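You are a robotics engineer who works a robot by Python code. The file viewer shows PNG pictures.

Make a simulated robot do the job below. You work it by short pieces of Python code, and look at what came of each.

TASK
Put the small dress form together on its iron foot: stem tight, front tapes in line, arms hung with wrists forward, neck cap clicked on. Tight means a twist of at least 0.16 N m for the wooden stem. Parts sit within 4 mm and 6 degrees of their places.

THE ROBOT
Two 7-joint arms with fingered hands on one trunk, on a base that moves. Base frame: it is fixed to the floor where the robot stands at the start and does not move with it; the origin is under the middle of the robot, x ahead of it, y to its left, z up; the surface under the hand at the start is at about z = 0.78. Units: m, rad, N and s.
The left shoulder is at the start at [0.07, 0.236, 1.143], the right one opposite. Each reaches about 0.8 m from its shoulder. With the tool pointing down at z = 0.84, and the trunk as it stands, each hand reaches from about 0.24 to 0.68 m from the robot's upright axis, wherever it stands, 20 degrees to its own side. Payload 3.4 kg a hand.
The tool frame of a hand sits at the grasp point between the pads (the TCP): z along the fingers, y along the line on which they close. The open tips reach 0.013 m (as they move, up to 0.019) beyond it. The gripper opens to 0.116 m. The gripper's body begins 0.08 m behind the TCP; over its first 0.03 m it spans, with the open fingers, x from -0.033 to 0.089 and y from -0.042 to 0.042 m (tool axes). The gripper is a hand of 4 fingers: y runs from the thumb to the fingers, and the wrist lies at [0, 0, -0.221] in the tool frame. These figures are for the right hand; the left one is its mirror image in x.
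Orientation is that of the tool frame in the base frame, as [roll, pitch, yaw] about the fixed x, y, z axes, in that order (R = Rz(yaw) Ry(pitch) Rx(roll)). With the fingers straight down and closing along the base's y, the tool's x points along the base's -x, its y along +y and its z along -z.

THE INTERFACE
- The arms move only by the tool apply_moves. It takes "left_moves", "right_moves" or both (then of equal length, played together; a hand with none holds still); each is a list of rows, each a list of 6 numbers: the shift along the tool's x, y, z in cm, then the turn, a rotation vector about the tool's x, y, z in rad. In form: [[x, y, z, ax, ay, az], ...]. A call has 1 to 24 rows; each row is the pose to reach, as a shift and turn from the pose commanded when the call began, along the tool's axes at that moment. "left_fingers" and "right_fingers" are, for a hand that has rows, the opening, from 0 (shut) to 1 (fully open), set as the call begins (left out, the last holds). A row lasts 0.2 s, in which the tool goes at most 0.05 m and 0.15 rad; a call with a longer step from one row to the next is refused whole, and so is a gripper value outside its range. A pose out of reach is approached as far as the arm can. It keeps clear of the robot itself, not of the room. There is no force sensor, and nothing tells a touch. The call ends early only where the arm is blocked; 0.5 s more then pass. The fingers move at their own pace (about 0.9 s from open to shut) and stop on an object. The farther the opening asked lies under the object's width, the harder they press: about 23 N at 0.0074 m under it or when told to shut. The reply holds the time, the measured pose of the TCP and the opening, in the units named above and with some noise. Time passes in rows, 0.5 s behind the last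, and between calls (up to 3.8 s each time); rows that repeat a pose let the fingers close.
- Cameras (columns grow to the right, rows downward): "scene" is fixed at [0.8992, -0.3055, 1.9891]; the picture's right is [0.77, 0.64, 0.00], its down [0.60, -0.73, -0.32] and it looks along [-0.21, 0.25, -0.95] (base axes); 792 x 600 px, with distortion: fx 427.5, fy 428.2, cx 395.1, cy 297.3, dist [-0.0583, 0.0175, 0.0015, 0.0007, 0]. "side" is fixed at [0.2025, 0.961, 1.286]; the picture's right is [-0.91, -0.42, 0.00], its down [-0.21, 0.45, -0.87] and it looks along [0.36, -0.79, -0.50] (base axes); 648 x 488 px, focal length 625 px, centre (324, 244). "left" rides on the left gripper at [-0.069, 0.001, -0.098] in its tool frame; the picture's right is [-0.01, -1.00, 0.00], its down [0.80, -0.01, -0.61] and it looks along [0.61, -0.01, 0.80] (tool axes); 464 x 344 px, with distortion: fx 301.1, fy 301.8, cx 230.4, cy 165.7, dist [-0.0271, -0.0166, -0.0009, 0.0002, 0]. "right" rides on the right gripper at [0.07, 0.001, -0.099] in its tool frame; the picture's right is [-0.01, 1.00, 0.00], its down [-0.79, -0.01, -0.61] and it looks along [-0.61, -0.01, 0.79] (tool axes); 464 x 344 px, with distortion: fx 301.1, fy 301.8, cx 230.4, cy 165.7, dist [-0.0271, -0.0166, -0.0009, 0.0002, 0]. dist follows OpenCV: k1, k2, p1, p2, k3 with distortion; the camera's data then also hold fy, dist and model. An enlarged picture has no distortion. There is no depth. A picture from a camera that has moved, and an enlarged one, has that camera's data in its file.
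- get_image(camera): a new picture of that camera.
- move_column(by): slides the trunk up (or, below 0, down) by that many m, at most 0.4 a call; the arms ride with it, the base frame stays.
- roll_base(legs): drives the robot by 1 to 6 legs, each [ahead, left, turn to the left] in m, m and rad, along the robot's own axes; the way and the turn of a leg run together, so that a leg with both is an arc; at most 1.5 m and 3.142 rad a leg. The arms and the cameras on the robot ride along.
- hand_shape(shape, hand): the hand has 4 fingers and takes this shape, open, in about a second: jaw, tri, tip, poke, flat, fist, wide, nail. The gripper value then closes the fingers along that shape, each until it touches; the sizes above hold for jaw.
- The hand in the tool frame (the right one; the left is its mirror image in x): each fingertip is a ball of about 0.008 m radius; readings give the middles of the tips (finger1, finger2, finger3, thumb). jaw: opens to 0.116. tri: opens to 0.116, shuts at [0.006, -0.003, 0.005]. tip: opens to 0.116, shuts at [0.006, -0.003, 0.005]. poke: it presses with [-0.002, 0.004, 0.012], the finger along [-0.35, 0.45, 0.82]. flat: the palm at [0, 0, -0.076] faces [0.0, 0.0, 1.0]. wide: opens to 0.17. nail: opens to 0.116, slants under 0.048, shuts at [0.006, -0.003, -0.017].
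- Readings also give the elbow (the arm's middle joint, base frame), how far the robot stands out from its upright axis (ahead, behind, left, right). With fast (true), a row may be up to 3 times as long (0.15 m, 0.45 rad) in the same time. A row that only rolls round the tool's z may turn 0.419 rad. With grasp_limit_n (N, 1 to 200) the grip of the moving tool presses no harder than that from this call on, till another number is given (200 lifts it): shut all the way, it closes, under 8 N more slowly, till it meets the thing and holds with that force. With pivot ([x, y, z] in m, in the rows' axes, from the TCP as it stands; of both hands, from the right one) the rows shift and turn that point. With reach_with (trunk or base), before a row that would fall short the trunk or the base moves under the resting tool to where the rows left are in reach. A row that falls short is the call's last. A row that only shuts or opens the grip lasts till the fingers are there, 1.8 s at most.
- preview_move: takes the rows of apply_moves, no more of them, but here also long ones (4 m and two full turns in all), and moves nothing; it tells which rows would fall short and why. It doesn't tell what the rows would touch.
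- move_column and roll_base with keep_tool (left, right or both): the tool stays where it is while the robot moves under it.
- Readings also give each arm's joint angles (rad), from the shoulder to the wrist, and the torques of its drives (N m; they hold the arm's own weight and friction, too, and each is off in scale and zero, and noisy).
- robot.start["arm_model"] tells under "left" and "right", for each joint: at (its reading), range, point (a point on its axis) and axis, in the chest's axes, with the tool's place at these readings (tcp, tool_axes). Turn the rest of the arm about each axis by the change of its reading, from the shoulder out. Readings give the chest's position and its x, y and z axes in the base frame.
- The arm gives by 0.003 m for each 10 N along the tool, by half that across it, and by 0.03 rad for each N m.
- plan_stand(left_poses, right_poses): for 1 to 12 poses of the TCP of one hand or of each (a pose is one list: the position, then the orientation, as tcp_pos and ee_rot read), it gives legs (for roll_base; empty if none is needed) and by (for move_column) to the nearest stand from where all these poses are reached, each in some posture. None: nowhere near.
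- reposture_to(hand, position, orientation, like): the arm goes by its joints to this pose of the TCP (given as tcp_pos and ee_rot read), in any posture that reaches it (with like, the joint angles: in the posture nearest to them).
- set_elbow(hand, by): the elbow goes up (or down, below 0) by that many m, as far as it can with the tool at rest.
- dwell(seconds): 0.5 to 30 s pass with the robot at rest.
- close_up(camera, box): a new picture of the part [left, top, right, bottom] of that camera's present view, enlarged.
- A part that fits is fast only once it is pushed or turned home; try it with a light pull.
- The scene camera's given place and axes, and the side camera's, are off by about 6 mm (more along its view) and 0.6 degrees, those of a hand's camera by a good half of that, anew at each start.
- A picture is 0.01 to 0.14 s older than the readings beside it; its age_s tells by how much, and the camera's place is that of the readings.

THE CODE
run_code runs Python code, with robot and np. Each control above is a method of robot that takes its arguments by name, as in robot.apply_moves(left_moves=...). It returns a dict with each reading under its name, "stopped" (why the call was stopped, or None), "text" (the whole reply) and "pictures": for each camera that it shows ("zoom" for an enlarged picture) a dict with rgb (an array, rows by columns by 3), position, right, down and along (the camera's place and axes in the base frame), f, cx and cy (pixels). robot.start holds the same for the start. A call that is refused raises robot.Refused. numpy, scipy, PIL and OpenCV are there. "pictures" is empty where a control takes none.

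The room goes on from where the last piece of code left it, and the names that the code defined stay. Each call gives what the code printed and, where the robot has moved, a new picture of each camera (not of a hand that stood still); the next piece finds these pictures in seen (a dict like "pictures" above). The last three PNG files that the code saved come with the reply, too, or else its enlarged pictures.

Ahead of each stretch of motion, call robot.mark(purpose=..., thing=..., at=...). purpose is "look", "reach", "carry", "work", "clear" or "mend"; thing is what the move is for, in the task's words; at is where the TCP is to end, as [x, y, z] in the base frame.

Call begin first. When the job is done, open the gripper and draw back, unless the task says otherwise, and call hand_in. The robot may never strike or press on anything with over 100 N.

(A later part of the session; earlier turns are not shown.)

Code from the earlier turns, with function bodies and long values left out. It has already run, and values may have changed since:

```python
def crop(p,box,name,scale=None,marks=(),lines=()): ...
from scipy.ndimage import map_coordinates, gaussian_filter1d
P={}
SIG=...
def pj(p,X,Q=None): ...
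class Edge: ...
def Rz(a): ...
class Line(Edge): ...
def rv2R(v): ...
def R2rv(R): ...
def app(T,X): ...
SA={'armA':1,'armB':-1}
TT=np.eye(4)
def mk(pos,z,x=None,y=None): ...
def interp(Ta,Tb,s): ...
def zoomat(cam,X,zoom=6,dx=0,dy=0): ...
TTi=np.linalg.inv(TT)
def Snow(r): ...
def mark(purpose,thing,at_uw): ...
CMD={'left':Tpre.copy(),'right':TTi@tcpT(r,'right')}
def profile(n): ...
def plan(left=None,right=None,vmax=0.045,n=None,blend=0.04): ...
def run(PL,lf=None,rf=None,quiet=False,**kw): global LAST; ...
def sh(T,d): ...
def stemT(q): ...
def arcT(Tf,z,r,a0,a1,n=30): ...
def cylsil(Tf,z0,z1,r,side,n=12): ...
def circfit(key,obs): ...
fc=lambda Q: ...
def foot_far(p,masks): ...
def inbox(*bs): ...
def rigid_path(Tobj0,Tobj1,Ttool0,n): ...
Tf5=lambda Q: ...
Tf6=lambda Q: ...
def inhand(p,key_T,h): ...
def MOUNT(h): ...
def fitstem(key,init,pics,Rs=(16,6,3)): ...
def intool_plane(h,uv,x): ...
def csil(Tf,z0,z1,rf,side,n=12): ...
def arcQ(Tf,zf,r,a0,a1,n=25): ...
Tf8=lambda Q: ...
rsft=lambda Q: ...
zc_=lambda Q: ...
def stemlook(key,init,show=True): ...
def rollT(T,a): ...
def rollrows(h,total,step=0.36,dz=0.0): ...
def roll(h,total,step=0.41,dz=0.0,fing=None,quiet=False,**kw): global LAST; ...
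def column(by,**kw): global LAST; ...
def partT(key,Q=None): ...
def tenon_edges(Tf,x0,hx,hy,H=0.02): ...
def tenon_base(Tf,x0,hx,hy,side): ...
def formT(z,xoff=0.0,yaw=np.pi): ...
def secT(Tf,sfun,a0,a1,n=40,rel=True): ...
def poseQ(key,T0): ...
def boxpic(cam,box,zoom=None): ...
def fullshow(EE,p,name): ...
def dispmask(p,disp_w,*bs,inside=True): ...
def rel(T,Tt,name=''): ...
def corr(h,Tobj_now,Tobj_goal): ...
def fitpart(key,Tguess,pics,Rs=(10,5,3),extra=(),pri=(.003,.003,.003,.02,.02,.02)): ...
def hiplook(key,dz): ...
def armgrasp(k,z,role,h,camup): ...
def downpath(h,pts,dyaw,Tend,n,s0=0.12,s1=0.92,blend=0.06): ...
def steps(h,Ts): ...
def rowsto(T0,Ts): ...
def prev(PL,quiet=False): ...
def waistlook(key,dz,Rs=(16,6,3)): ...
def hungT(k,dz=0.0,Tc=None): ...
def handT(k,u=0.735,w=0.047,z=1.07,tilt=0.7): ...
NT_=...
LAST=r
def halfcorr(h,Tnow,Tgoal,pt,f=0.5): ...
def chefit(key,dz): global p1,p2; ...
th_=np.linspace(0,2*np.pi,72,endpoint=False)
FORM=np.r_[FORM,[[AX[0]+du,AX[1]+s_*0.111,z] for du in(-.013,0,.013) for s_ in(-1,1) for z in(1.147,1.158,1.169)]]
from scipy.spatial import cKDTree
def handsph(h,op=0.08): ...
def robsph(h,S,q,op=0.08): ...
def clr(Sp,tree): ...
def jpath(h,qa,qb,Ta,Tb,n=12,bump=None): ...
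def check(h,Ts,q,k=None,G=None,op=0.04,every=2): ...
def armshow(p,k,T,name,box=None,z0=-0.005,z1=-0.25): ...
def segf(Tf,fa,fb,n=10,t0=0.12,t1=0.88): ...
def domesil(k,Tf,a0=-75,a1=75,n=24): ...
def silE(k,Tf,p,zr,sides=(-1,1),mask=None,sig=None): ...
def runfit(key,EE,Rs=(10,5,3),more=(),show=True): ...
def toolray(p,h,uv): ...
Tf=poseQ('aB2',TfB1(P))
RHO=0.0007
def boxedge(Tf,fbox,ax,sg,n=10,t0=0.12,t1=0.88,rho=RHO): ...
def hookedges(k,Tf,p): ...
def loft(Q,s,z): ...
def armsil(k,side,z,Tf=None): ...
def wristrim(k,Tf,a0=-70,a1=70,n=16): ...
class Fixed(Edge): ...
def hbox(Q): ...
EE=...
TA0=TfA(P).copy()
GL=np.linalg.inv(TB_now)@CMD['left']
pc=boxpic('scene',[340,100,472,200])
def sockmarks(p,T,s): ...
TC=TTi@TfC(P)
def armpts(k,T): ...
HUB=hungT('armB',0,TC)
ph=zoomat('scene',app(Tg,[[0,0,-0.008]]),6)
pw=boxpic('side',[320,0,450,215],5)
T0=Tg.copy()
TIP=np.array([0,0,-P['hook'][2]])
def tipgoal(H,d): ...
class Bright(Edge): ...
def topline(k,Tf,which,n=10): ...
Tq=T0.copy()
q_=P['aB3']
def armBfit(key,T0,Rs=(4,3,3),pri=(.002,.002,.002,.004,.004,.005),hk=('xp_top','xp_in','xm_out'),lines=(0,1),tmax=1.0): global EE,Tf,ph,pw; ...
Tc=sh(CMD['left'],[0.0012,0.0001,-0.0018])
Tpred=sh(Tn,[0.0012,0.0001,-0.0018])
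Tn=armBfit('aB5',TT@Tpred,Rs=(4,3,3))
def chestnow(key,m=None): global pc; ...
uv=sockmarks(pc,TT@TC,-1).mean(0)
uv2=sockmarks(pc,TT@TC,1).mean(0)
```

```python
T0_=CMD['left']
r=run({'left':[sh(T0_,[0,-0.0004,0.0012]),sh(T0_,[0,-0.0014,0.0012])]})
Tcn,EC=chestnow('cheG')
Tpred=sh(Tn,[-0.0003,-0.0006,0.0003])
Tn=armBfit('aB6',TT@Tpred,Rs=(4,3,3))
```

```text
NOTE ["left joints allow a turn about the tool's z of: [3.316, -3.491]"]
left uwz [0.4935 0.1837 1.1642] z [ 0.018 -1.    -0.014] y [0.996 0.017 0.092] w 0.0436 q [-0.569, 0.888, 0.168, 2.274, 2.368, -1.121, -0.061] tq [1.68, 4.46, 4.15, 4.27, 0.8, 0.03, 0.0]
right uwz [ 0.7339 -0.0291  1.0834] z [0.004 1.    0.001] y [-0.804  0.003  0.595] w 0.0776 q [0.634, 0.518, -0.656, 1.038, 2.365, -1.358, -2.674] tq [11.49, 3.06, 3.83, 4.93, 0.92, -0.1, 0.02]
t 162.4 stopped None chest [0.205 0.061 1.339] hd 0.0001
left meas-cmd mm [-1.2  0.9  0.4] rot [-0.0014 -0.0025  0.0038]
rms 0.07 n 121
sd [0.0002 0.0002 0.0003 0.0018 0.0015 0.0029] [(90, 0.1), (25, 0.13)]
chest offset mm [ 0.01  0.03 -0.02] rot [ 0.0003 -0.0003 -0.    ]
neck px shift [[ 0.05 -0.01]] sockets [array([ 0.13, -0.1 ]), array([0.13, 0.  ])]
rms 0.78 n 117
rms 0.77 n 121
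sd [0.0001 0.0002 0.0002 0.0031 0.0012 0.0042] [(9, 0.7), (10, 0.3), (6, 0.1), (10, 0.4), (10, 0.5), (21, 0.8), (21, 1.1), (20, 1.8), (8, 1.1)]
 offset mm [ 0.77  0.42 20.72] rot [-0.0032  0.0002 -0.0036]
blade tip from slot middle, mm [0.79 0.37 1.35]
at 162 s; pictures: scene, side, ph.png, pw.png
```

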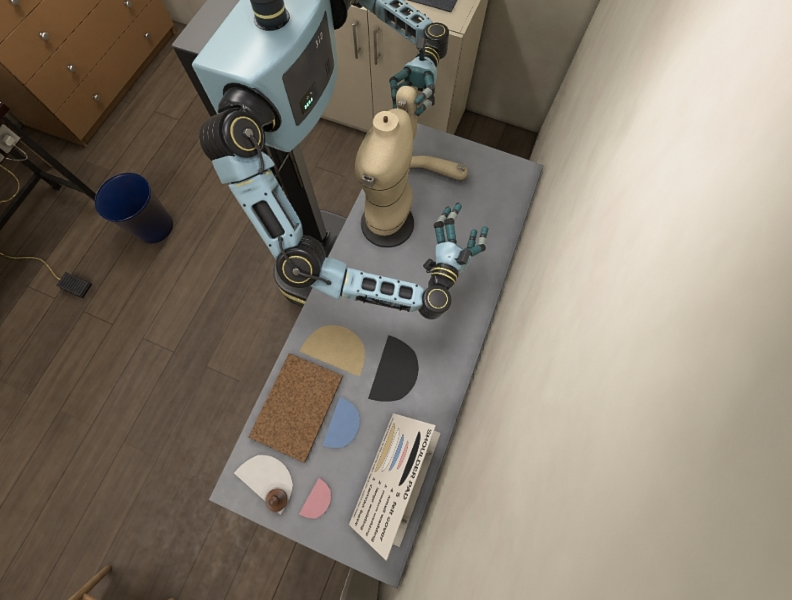

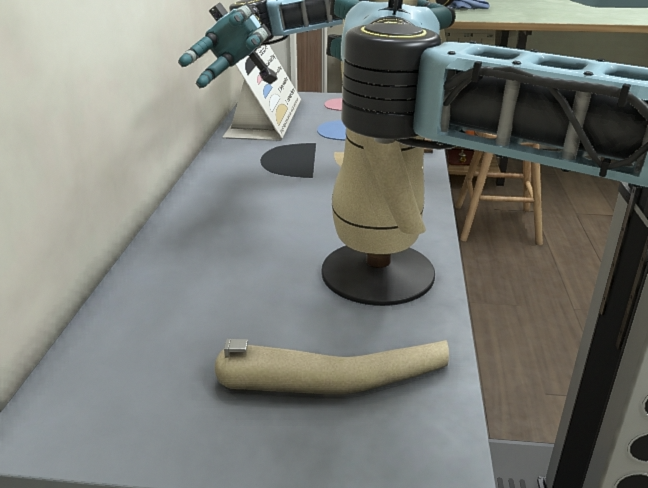

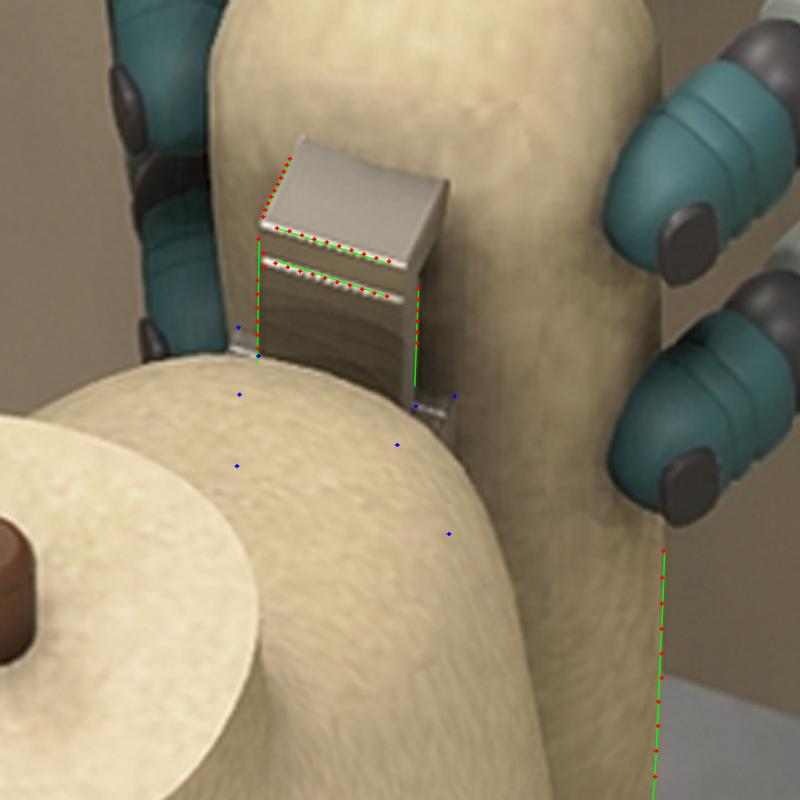

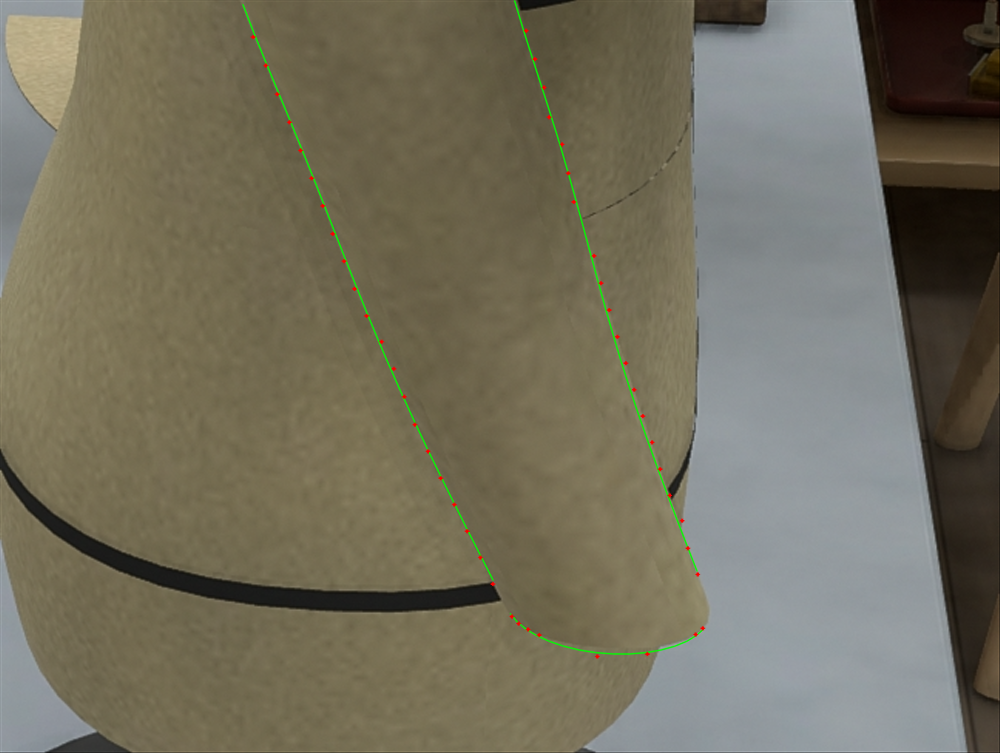

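```python
T0_=CMD['left']
r=run({'left':[sh(T0_,[-0.0005,-0.0011,0.0]),sh(T0_,[-0.0005,-0.0011,-0.0008]),sh(T0_,[-0.0005,-0.0010,-0.003])]})
Tcn,EC=chestnow('cheG')
Tpred=sh(Tn,[-0.0006,-0.0005,-0.0033])
Tn=armBfit('aB7',TT@Tpred,Rs=(4,3,3))
```

```text
NOTE ["left joints allow a turn about the tool's z of: [3.316, -3.491]"]
left uwz [0.4924 0.1827 1.1615] z [ 0.017 -1.    -0.013] y [0.996 0.016 0.092] w 0.0436 q [-0.567, 0.883, 0.155, 2.272, 2.361, -1.119, -0.068] tq [2.38, 4.58, 3.48, 3.67, 0.64, -0.12, -0.08]
right uwz [ 0.7337 -0.029   1.0835] z [0.004 1.    0.001] y [-0.804  0.003  0.595] w 0.0776 q [0.634, 0.518, -0.656, 1.038, 2.365, -1.358, -2.674] tq [11.99, 2.67, 3.72, 4.47, 0.92, -0.11, 0.02]
t 163.3 stopped None chest [0.205 0.062 1.339] hd 0.0001
left meas-cmd mm [-1.8  0.8  0.7] rot [-0.0024 -0.0027  0.0028]
rms 0.24 n 121
sd [0.0002 0.0002 0.0003 0.0019 0.0015 0.0029] [(90, 0.1), (25, 0.74)]
chest offset mm [-0.07 -0.53 -0.05] rot [ 0.0008 -0.0005  0.    ]
neck px shift [[-0.71  1.1 ]] sockets [array([-0.47,  0.75]), array([-0.51,  1.13])]
rms 0.83 n 98
rms 0.85 n 95
sd [0.0001 0.0002 0.0002 0.0033 0.0015 0.0049] [(7, 0.8), (10, 0.1), (4, 0.2), (10, 0.4), (10, 0.4), (21, 0.6), (8, 2.0), (12, 1.9), (7, 1.5)]
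 offset mm [-1.24  0.5  16.41] rot [-0.0113 -0.0056  0.0006]
blade tip from slot middle, mm [-1.11  0.28 -2.97]
at 163 s; pictures: scene, side, ph.png, pw.png
```

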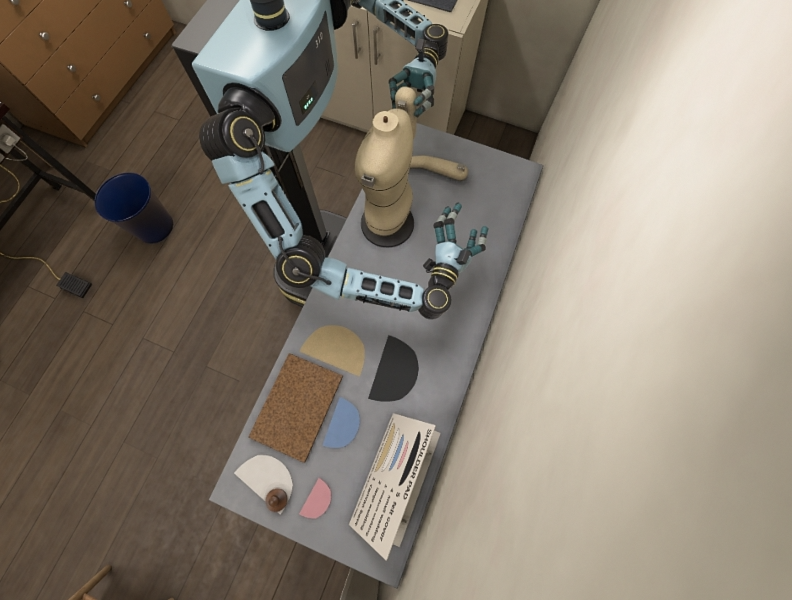

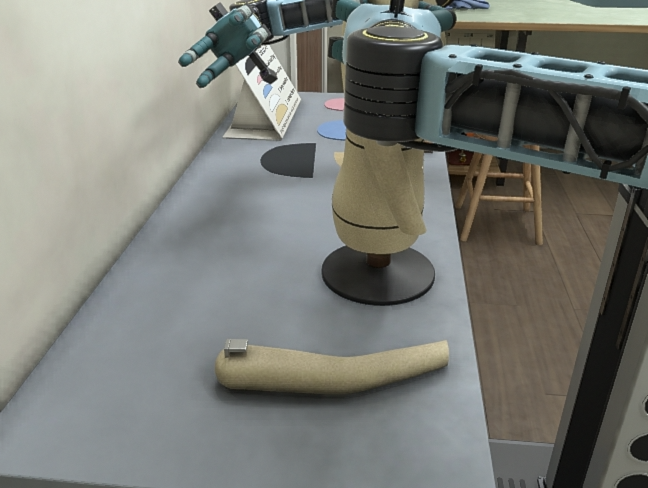

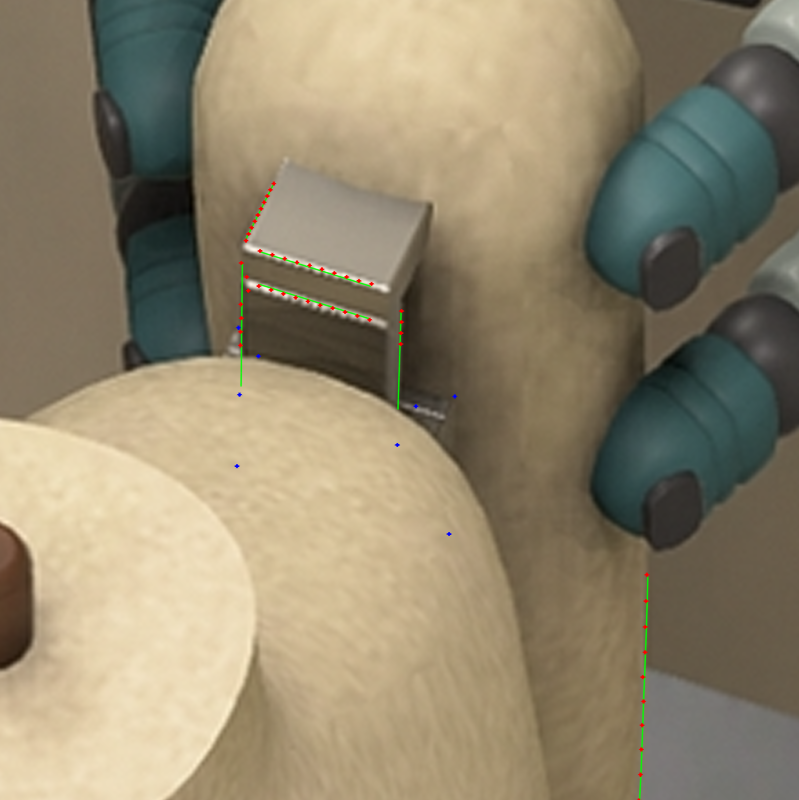

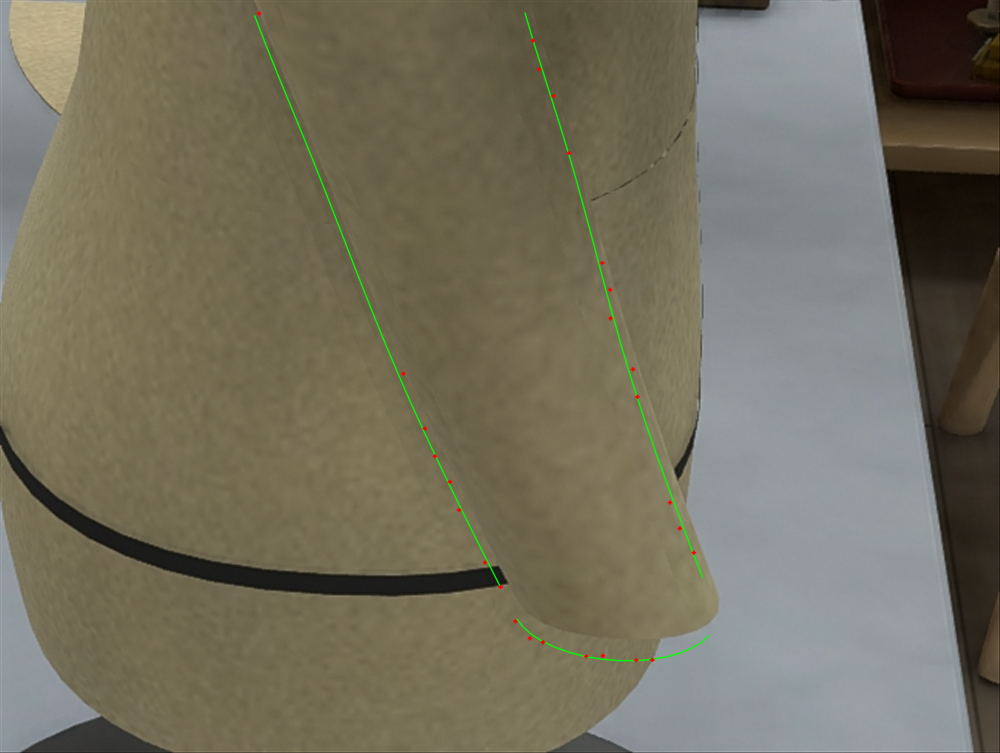

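```python
Tq=sh(Tn,[0.0005,-0.001,0.0025]);Tq[:3,:3]=HUB[:3,:3]
Tn=armBfit('aB7',TT@Tq,Rs=(10,6,4,3),lines=(),pri=(.002,.002,.002,.01,.01,.005))
Tn=armBfit('aB7',TT@Tn,Rs=(4,3,3),pri=(.002,.002,.002,.01,.01,.005))
print(LAST['left_fingertips'])
pl2=boxpic('left',[0,0,464,344],2);armshow(pl2,'armB',TT@CMD['left']@np.linalg.inv(GL),'pl',z1=-0.12);
```

```text
rms 0.76 n 103
sd [0.0002 0.0004 0.0002 0.0045 0.0017 0.0048] [(7, 0.9), (10, 0.1), (4, 0.0), (20, 0.6), (20, 1.5), (20, 1.3), (16, 1.3)]
 offset mm [-0.37 -1.61 18.88] rot [-0.0055 -0.0002 -0.0023]
blade tip from slot middle, mm [-0.34 -1.71 -0.5 ]
rms 0.83 n 126
rms 0.79 n 125
sd [0.0001 0.0002 0.0002 0.0036 0.0014 0.0043] [(7, 0.8), (10, 0.1), (4, 0.0), (10, 0.5), (10, 0.5), (20, 0.5), (22, 1.3), (20, 1.6), (16, 1.4)]
 offset mm [-0.43 -1.5  18.67] rot [-0.0087 -0.0005 -0.0029]
blade tip from slot middle, mm [-0.39 -1.66 -0.7 ]
[[-0.02, 0.0303, 0.0055], [0.0188, 0.0292, 0.0037], [0.02, -0.028, 0.0042], [-0.019, -0.0292, 0.0041]]
at 163 s; pictures: ph.png, pw.png, pl.png
```

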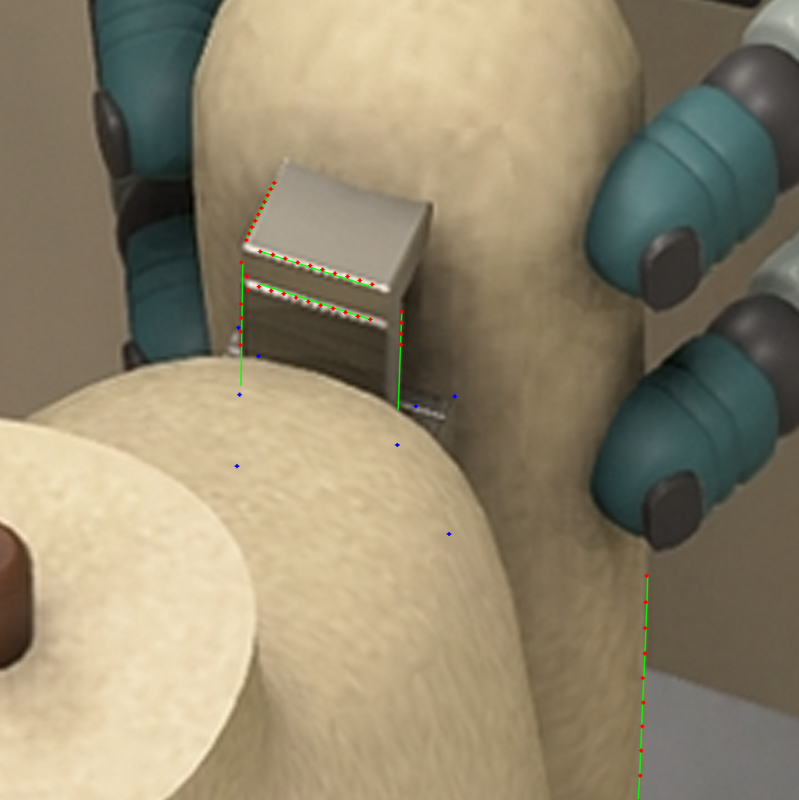

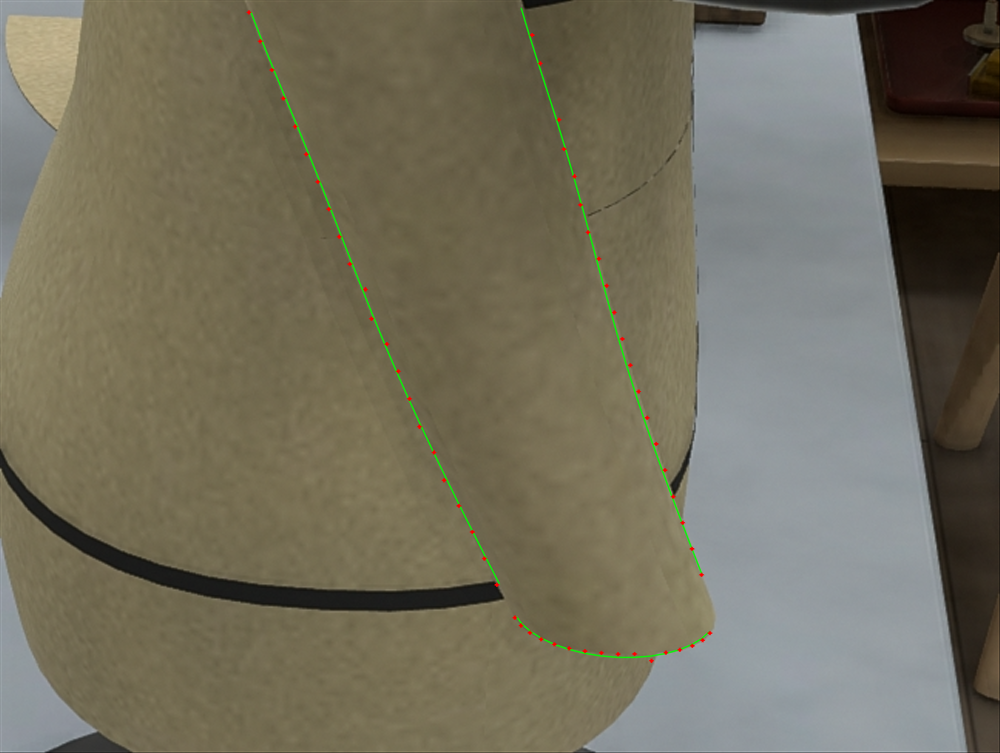

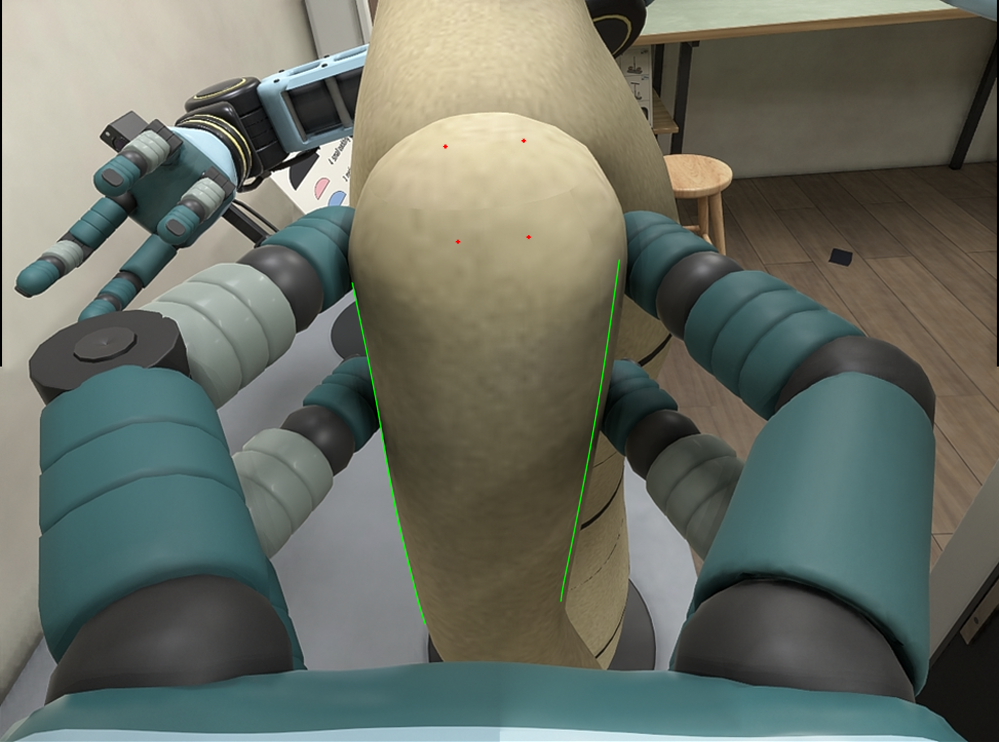

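```python
T0_=CMD['left']
r=run({'left':[sh(T0_,[0.0003,0.0005,-0.003]),sh(T0_,[0.0004,0.0007,-0.009])]})
Tcn,EC=chestnow('cheG')
Tpred=sh(Tn,[0.0003,0.0008,-0.009])
Tn=armBfit('aB8',TT@Tpred,Rs=(10,6,4,3),lines=(),pri=(.002,.002,.002,.01,.01,.005))
```

```text
NOTE ["left joints allow a turn about the tool's z of: [3.316, -3.491]"]
left uwz [0.4937 0.1823 1.1518] z [ 0.018 -1.    -0.012] y [0.996 0.017 0.091] w 0.0436 q [-0.559, 0.873, 0.129, 2.246, 2.351, -1.129, -0.093] tq [2.08, 5.4, 3.68, 4.22, 0.74, 0.02, 0.0]
right uwz [ 0.7338 -0.029   1.0834] z [0.004 1.    0.001] y [-0.804  0.003  0.595] w 0.0776 q [0.634, 0.518, -0.656, 1.038, 2.365, -1.358, -2.674] tq [11.78, 2.83, 3.76, 4.51, 0.93, -0.11, -0.01]
t 164.2 stopped None chest [0.205 0.062 1.339] hd 0.0001
left meas-cmd mm [-0.9 -0.2  0. ] rot [-0.0032 -0.0018  0.0038]
rms 0.14 n 120
sd [0.0002 0.0002 0.0003 0.0018 0.0015 0.0029] [(90, 0.1), (24, 0.41)]
chest offset mm [ 0.02 -0.32 -0.04] rot [ 0.0005 -0.0003 -0.    ]
neck px shift [[-0.28  0.75]] sockets [array([-0.15,  0.51]), array([-0.18,  0.75])]
rms 0.66 n 95
sd [0.0003 0.0006 0.0002 0.005  0.0019 0.0052] [(2, 0.4), (10, 0.2), (21, 0.6), (22, 1.2), (19, 1.6), (15, 1.0)]
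 offset mm [ 0.18 -1.57  8.9 ] rot [-0.003   0.0001 -0.0062]
blade tip from slot middle, mm [  0.21  -1.62 -10.48]
at 164 s; pictures: scene, left, side, ph.png, pw.png
```

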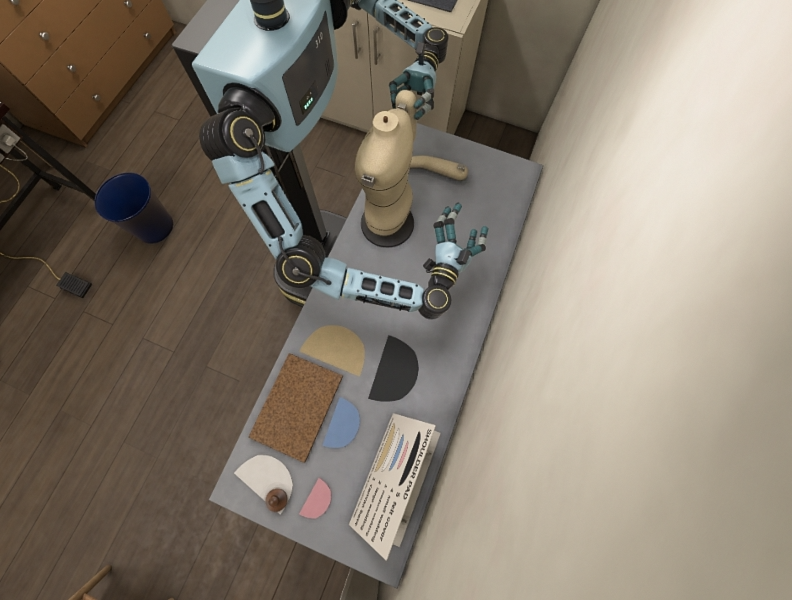

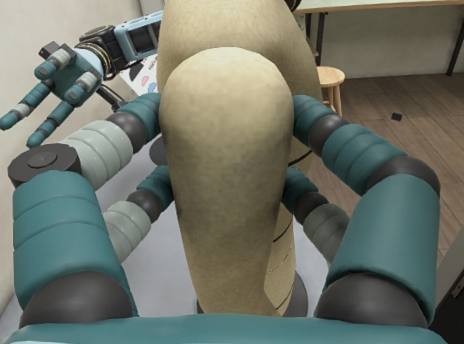

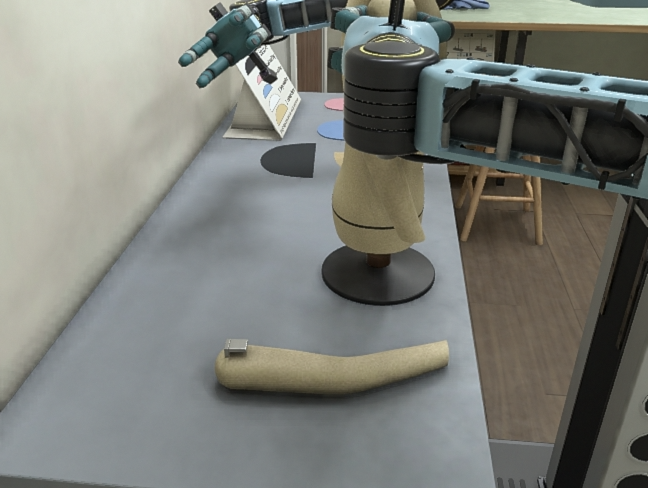

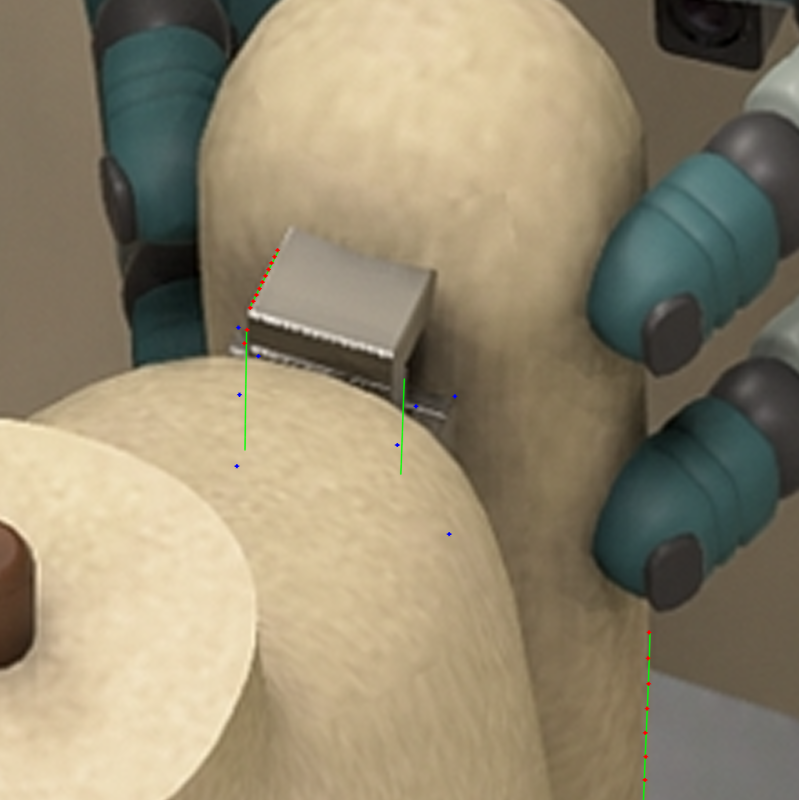

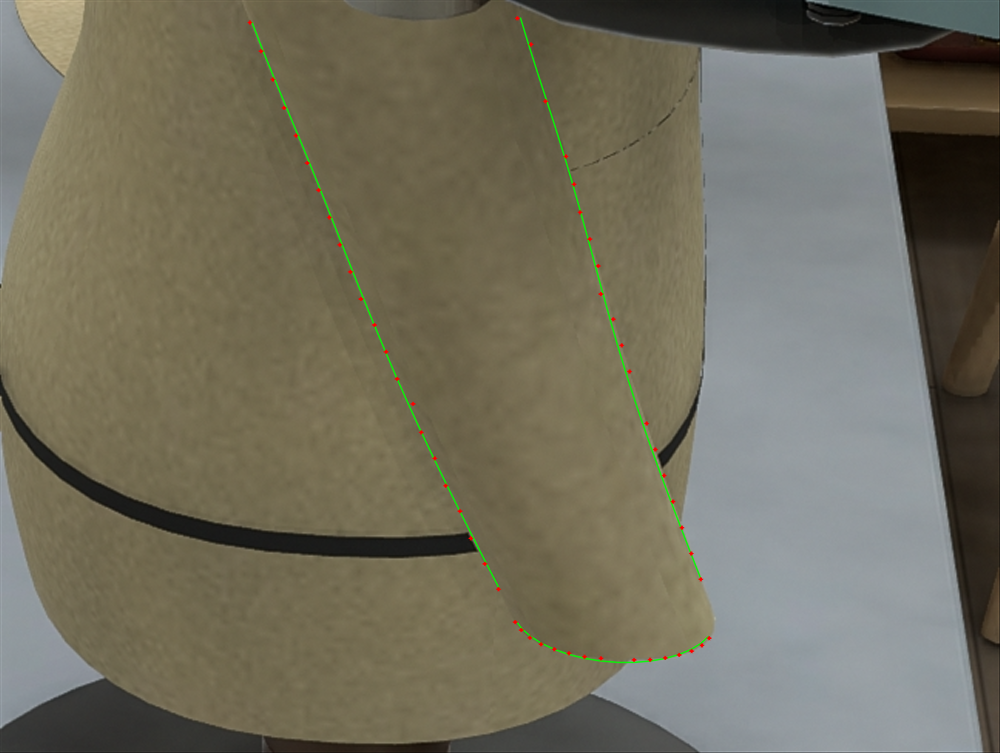

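```python
T0_=CMD['left']
r=run({'left':[sh(T0_,[0.0,0.0003,-0.005]),sh(T0_,[0.0,0.0005,-0.0086])]})
Tcn,EC=chestnow('cheG')
Tpred=sh(Tn,[0.0,0.0008,-0.0086])
Tn=armBfit('aB9',TT@Tpred,Rs=(8,5,3),lines=(),pri=(.002,.002,.002,.01,.01,.005))
```

```text
NOTE ["left joints allow a turn about the tool's z of: [3.142, -3.491]"]
left uwz [0.4946 0.182  1.1444] z [ 0.015 -1.    -0.011] y [0.996 0.014 0.092] w 0.0436 q [-0.55, 0.864, 0.106, 2.224, 2.344, -1.138, -0.112] tq [2.02, 4.77, 3.16, 3.54, 0.38, -0.12, -0.08]
right uwz [ 0.7337 -0.029   1.0835] z [0.004 1.    0.001] y [-0.804  0.003  0.595] w 0.0776 q [0.634, 0.518, -0.656, 1.038, 2.365, -1.358, -2.674] tq [11.76, 2.74, 3.79, 4.45, 0.91, -0.15, -0.02]
t 165.0 stopped None chest [0.205 0.062 1.339] hd 0.0001
left meas-cmd mm [ 0.1 -1.   1.2] rot [-0.004  -0.0029  0.0007]
rms 0.09 n 121
sd [0.0002 0.0002 0.0003 0.0018 0.0015 0.0029] [(90, 0.1), (25, 0.21)]
chest offset mm [ 0.02 -0.23 -0.04] rot [ 0.0005 -0.0003 -0.    ]
neck px shift [[-0.19  0.56]] sockets [array([-0.06,  0.35]), array([-0.08,  0.57])]
rms 0.68 n 92
sd [0.0004 0.0009 0.0002 0.0066 0.0024 0.0053] [(9, 0.2), (21, 0.5), (22, 1.6), (19, 1.6), (15, 1.0)]
 offset mm [ 0.39 -1.32  1.28] rot [-0.0058  0.0006 -0.0093]
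blade tip from slot middle, mm [  0.41  -1.42 -18.09]
at 165 s; pictures: scene, left, side, ph.png, pw.png
```

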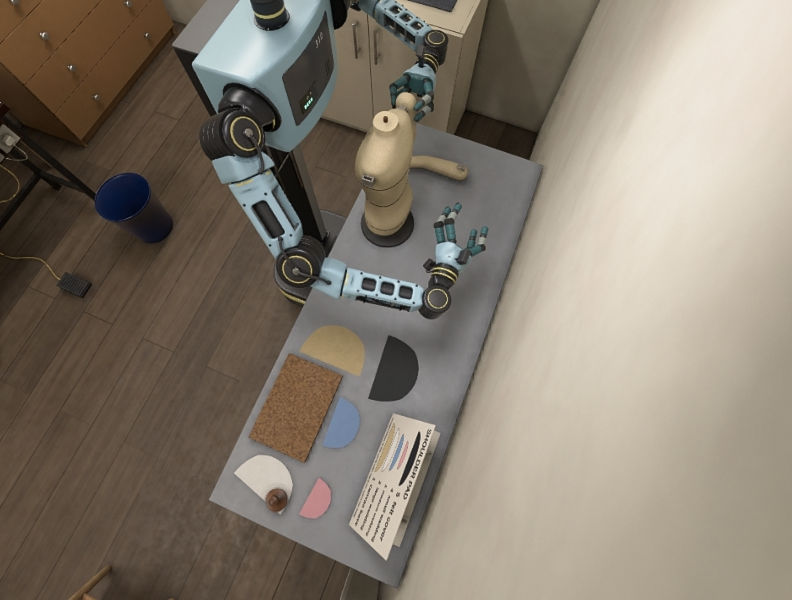

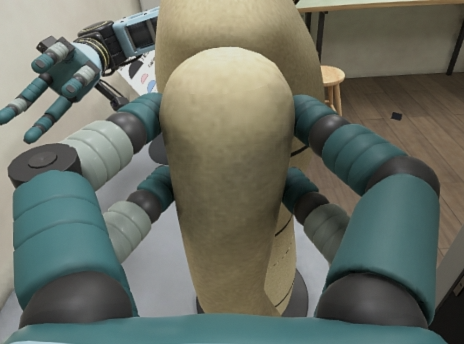

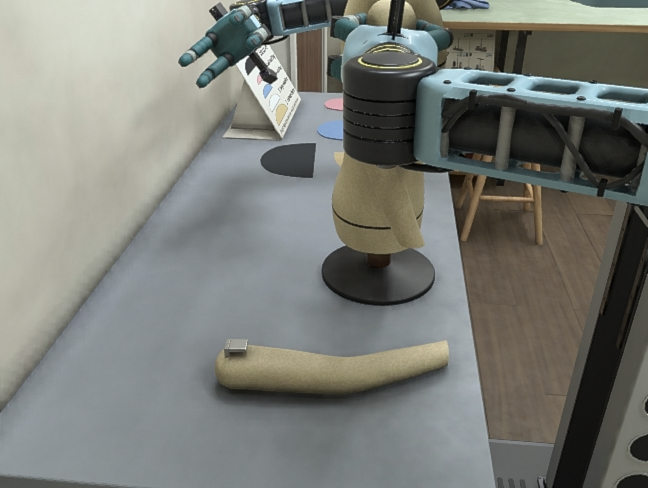

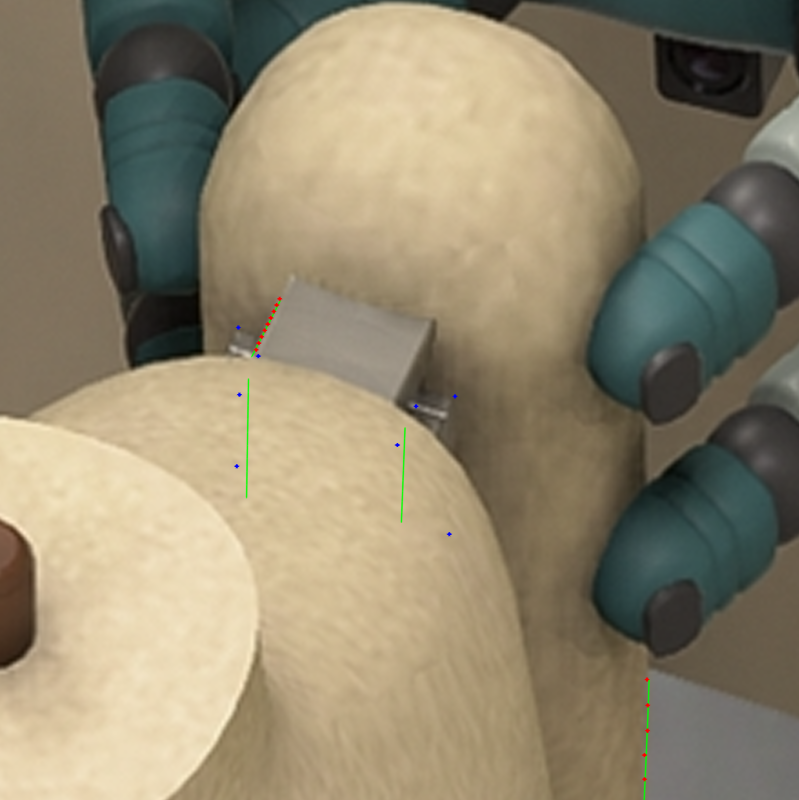

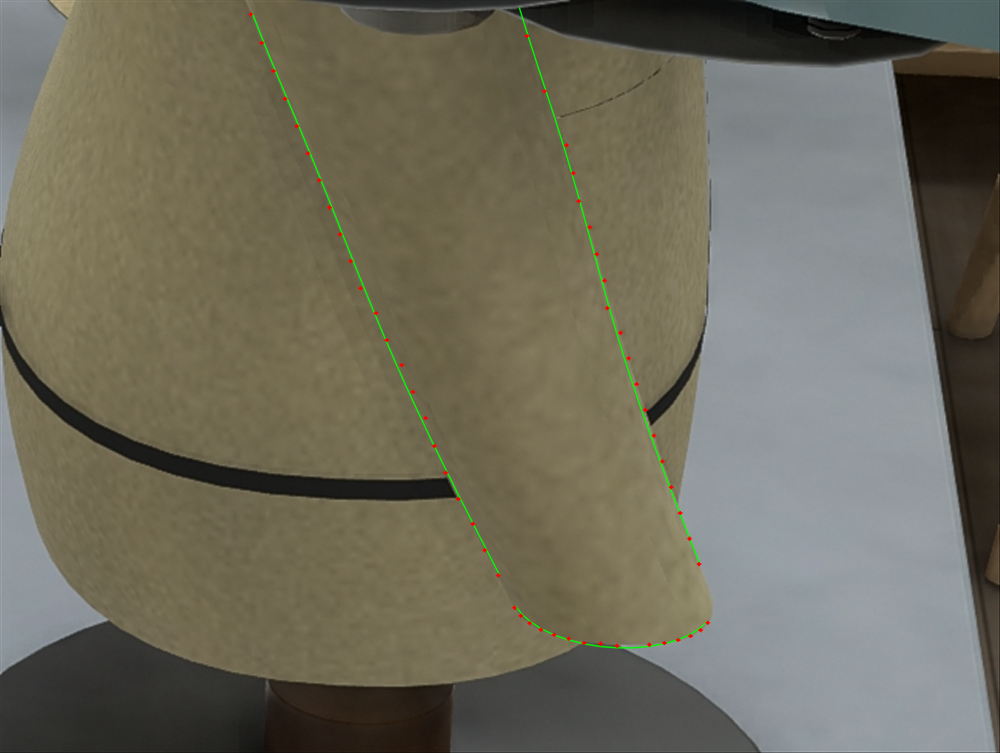

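```python
def armaxis(Q,s,z):
    x,y,r_,dx,dy,dr=loft(Q,s,z);T=np.stack([dx,dy,1+0*z],1);return np.stack([x,y,z],1),T/np.linalg.norm(T,axis=1,keepdims=True),r_
S=Snow(LAST);Si=np.linalg.inv(S);ql=np.array(LAST['left_joint angles']);qr=np.array(LAST['right_joint angles'])
C_,r_=armpts('armB',HUB);ring=np.stack([np.cos(th_[::6]),np.sin(th_[::6]),0*th_[::6]],1)
FORM=np.r_[FORM,np.concatenate([c_+rr_*ring for c_,rr_ in zip(C_,r_)]),C_[0]+[0,0,0.02]+0.012*ring];TREE=cKDTree(FORM)
TAt=TTi@TA0;print(np.round(TAt,4))
GgA=armgrasp('armA',-0.098,'inner','left',False);GrA=armgrasp('armA',-0.028,'outer','right',True)
TA=TAt@GgA;print(np.round(TA,4))
TA=mk(TA[:3,3]+[0,0,0.001],[0,0,-1],x=TA[:3,0]);GgA=np.linalg.inv(TAt)@TA
def handT(k,u=0.735,w=0.047,z=1.07,tilt=0.7):
    T=np.eye(4);T[:3,:3]=rv2R([0,tilt,0])@Rz(np.pi);c_=armgrasp(k,-0.098,'inner','right',False)[:3,3];T[:3,3]=np.array([u,w,z])-T[:3,:3]@c_;return T
HA=handT('armA',0.735,0.047,1.08,0.7)
PRER=sh(HA@GrA,[0,-0.085,0])
# the right hand: a turn about its own z by the q7-positive way
Drel=np.linalg.inv(CMD['right'])@PRER;print('rel',np.round(R2rv(Drel[:3,:3]),3))
ang=np.arctan2(Drel[1,0],Drel[0,0])%(2*np.pi);print(ang)
def rollpath(T0,T1,ang,s):
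    T=interp(T0,rollT(T1,-ang),s);return rollT(T,ang*s)
WR=[rollpath(CMD['right'],PRER,ang,s) for s in np.linspace(0,1,9)[1:]]
check('right',WR,qr,op=0.08,every=1)
Wo=sh(CMD['left'],[0,0.065,0])
Wm=interp(Wo,TA,0.55);Wm[:3,3]=[0.53,0.30,1.02]
PLl=plan(left=[Wo,Wm,sh(TA,[0,0,0.07]),TA],vmax=0.045,blend=0.05);print(len(PLl['left']))
check('left',PLl['left'],ql,op=0.08,every=1)
ok=prev(PLl)
```

```text
[[ 0.0915 -0.0023  0.9958  0.6553]
 [-0.9958 -0.0057  0.0915  0.3039]
 [ 0.0055 -1.     -0.0029  0.8322]
 [ 0.      0.      0.      1.    ]]
[[ 0.9997  0.0243 -0.0023  0.557 ]
 [ 0.0242 -0.9997 -0.0057  0.3016]
 [-0.0025  0.0056 -1.      0.7984]
 [ 0.      0.      0.      1.    ]]
rel [ 0.    -0.     3.132]
3.131971580136264
0 [ 0.74  -0.029  1.087] [ 0.68  0.52 -0.72  1.    2.41 -1.36 -2.29] [0.132, 13.0, 0.099, 0.233]  
1 [ 0.745 -0.03   1.094] [ 0.73  0.54 -0.78  0.99  2.46 -1.35 -1.91] [0.149, 20.0, 0.095, 0.239]  
2 [ 0.75  -0.031  1.101] [ 0.77  0.55 -0.83  0.98  2.51 -1.34 -1.52] [0.151, 20.0, 0.09, 0.246]  
3 [ 0.755 -0.032  1.109] [ 0.79  0.55 -0.83  0.96  2.51 -1.35 -1.12] [0.148, 8.0, 0.08, 0.256]  
4 [ 0.761 -0.033  1.116] [ 0.81  0.54 -0.84  0.95  2.51 -1.35 -0.72] [0.14, 9.0, 0.064, 0.276]  
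5 [ 0.766 -0.034  1.123] [ 0.83  0.54 -0.84  0.93  2.51 -1.36 -0.31] [0.143, 9.0, 0.057, 0.285]  
6 [ 0.771 -0.034  1.13 ] [ 0.86  0.53 -0.84  0.91  2.51 -1.37  0.09] [0.148, 1.0, 0.051, 0.292]  
7 [ 0.776 -0.035  1.137] [ 0.88  0.52 -0.84  0.89  2.51 -1.38  0.49] [0.155, 1.0, 0.05, 0.294]  
20
0 [0.495 0.199 1.143] [-0.58  0.87  0.16  2.2   2.38 -1.19 -0.13] [0.015, 8.0, 0.33, 0.309]  
1 [0.495 0.235 1.142] [-0.63  0.88  0.27  2.13  2.43 -1.3  -0.16] [0.033, 8.0, 0.329, 0.309]  
2 [0.499 0.254 1.128] [-0.56  0.94  0.25  2.05  2.41 -1.38 -0.22] [0.045, 4.0, 0.321, 0.313]  
3 [0.503 0.26  1.114] [-0.47  0.99  0.18  2.    2.35 -1.42 -0.28] [0.046, 4.0, 0.31, 0.297]  
4 [0.507 0.267 1.099] [-0.37  1.04  0.1   1.96  2.29 -1.46 -0.34] [0.046, 4.0, 0.294, 0.28]  
5 [0.511 0.273 1.085] [-0.28  1.07  0.02  1.93  2.22 -1.49 -0.39] [0.046, 4.0, 0.28, 0.264]  
6 [0.516 0.279 1.07 ] [-0.18  1.08 -0.06  1.91  2.13 -1.52 -0.44] [0.047, 4.0, 0.268, 0.249]  
7 [0.52  0.285 1.056] [-0.09  1.09 -0.13  1.89  2.04 -1.54 -0.49] [0.047, 4.0, 0.258, 0.234]  
8 [0.524 0.291 1.041] [-0.02  1.09 -0.2   1.89  1.94 -1.56 -0.53] [0.048, 4.0, 0.251, 0.22]  
9 [0.528 0.297 1.026] [ 0.04  1.08 -0.26  1.9   1.83 -1.57 -0.58] [0.049, 4.0, 0.246, 0.206]  
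10 [0.532 0.3   1.007] [ 0.09  1.06 -0.32  1.91  1.71 -1.57 -0.62] [0.05, 4.0, 0.244, 0.19]  
11 [0.536 0.3   0.986] [ 0.13  1.04 -0.39  1.92  1.58 -1.56 -0.65] [0.051, 4.0, 0.244, 0.171]  
12 [0.54  0.301 0.965] [ 0.15  1.01 -0.46  1.93  1.44 -1.54 -0.68] [0.053, 5.0, 0.247, 0.153]  
13 [0.544 0.301 0.943] [ 0.18  0.99 -0.53  1.94  1.29 -1.52 -0.71] [0.055, 6.0, 0.252, 0.135]  
14 [0.548 0.301 0.921] [ 0.19  0.96 -0.61  1.95  1.14 -1.5  -0.73] [0.055, 6.0, 0.259, 0.117]  
15 [0.552 0.301 0.899] [ 0.2   0.93 -0.68  1.95  0.98 -1.47 -0.75] [0.057, 6.0, 0.268, 0.1]  
16 [0.556 0.302 0.874] [ 0.2   0.89 -0.76  1.93  0.81 -1.43 -0.77] [0.055, 19.0, 0.278, 0.08]  
17 [0.557 0.302 0.834] [ 0.19  0.83 -0.83  1.82  0.71 -1.34 -0.8 ] [0.047, 19.0, 0.283, 0.042]  
18 [0.557 0.302 0.809] [ 0.19  0.78 -0.85  1.73  0.68 -1.29 -0.83] [0.047, 19.0, 0.283, 0.017]  
19 [0.557 0.302 0.799] [ 0.19  0.77 -0.86  1.7   0.67 -1.26 -0.83] [0.048, 19.0, 0.283, 0.007]  
every row is in reach
at 165 s; pictures: scene, side
```

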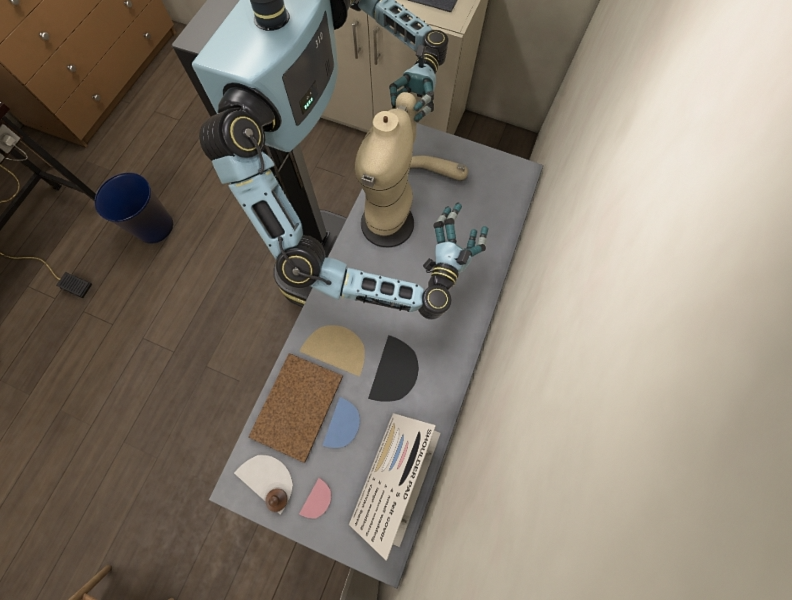

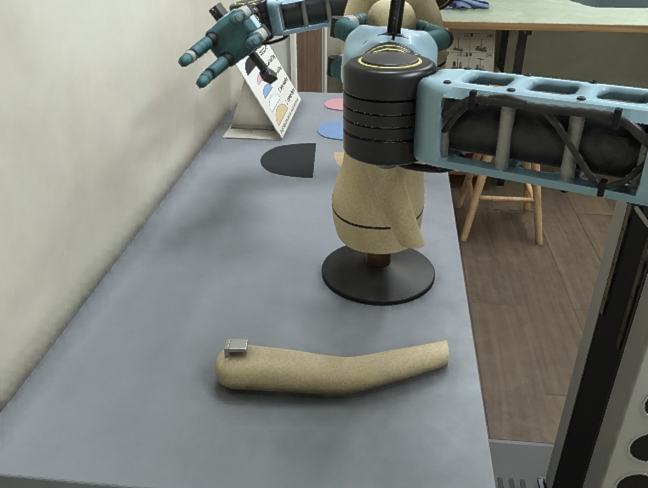

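```python
R0_=CMD['right'].copy()
PA=plan(left=[Wo],vmax=0.025);n=len(PA['left']);PA['left']=[CMD['left'].copy()]+PA['left']
s1=0.12;PA['right']=[R0_]+[rollpath(R0_,PRER,ang,s1*s) for s in profile(n)]
print(n,steps('right',PA['right']))
mark("clear","arm (the form's right arm), hung",Wo[:3,3])
r=run(PA,lf=0.68)
Tcn,EC=chestnow('cheG')
Tq=HUB.copy()
ph=zoomat('scene',app(TT@HUB,[[0,0,-0.02]]),6);armshow(ph,'armB',TT@HUB,'ph');pl=boxpic('left',[0,0,464,344],2);armshow(pl,'armB',TT@HUB,'pl');
```

```text
5 (np.float64(0.003), np.float64(0.121))
NOTE ["left joints allow a turn about the tool's z of: [3.316, -3.491]", "right joints allow a turn about the tool's z of: [5.411, -0.698]"]
left uwz [0.4941 0.2485 1.143 ] z [ 0.017 -1.    -0.014] y [0.996 0.016 0.092] w 0.0789 q [-0.66, 0.873, 0.323, 2.108, 2.454, -1.337, -0.166] tq [1.61, 5.72, 4.33, 3.5, 0.78, -0.15, -0.03]
right uwz [ 0.7379 -0.0301  1.0902] z [ 0.004  1.    -0.003] y [-0.53   0.004  0.848] w 0.0776 q [0.668, 0.529, -0.691, 1.025, 2.393, -1.354, -2.297] tq [11.57, 3.16, 4.03, 4.74, 0.95, -0.03, 0.05]
t 168.3 stopped None chest [0.205 0.062 1.339] hd 0.0001
left meas-cmd mm [-0.5  0.5 -0.2] rot [-0.0018 -0.0026  0.0028]
right meas-cmd mm [-2.1 -1.3  3.4] rot [-0.0027 -0.0005 -0.0041]
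rms 0.1 n 122
sd [0.0002 0.0002 0.0003 0.0018 0.0015 0.0029] [(90, 0.12), (26, 0.14)]
chest offset mm [0.12 0.64 0.03] rot [-0.0008 -0.0001  0.    ]
neck px shift [[ 0.94 -1.25]] sockets [array([ 0.8 , -0.84]), array([ 0.87, -1.25])]
at 168 s; pictures: scene, right, left, side, ph.png, pl.png
```

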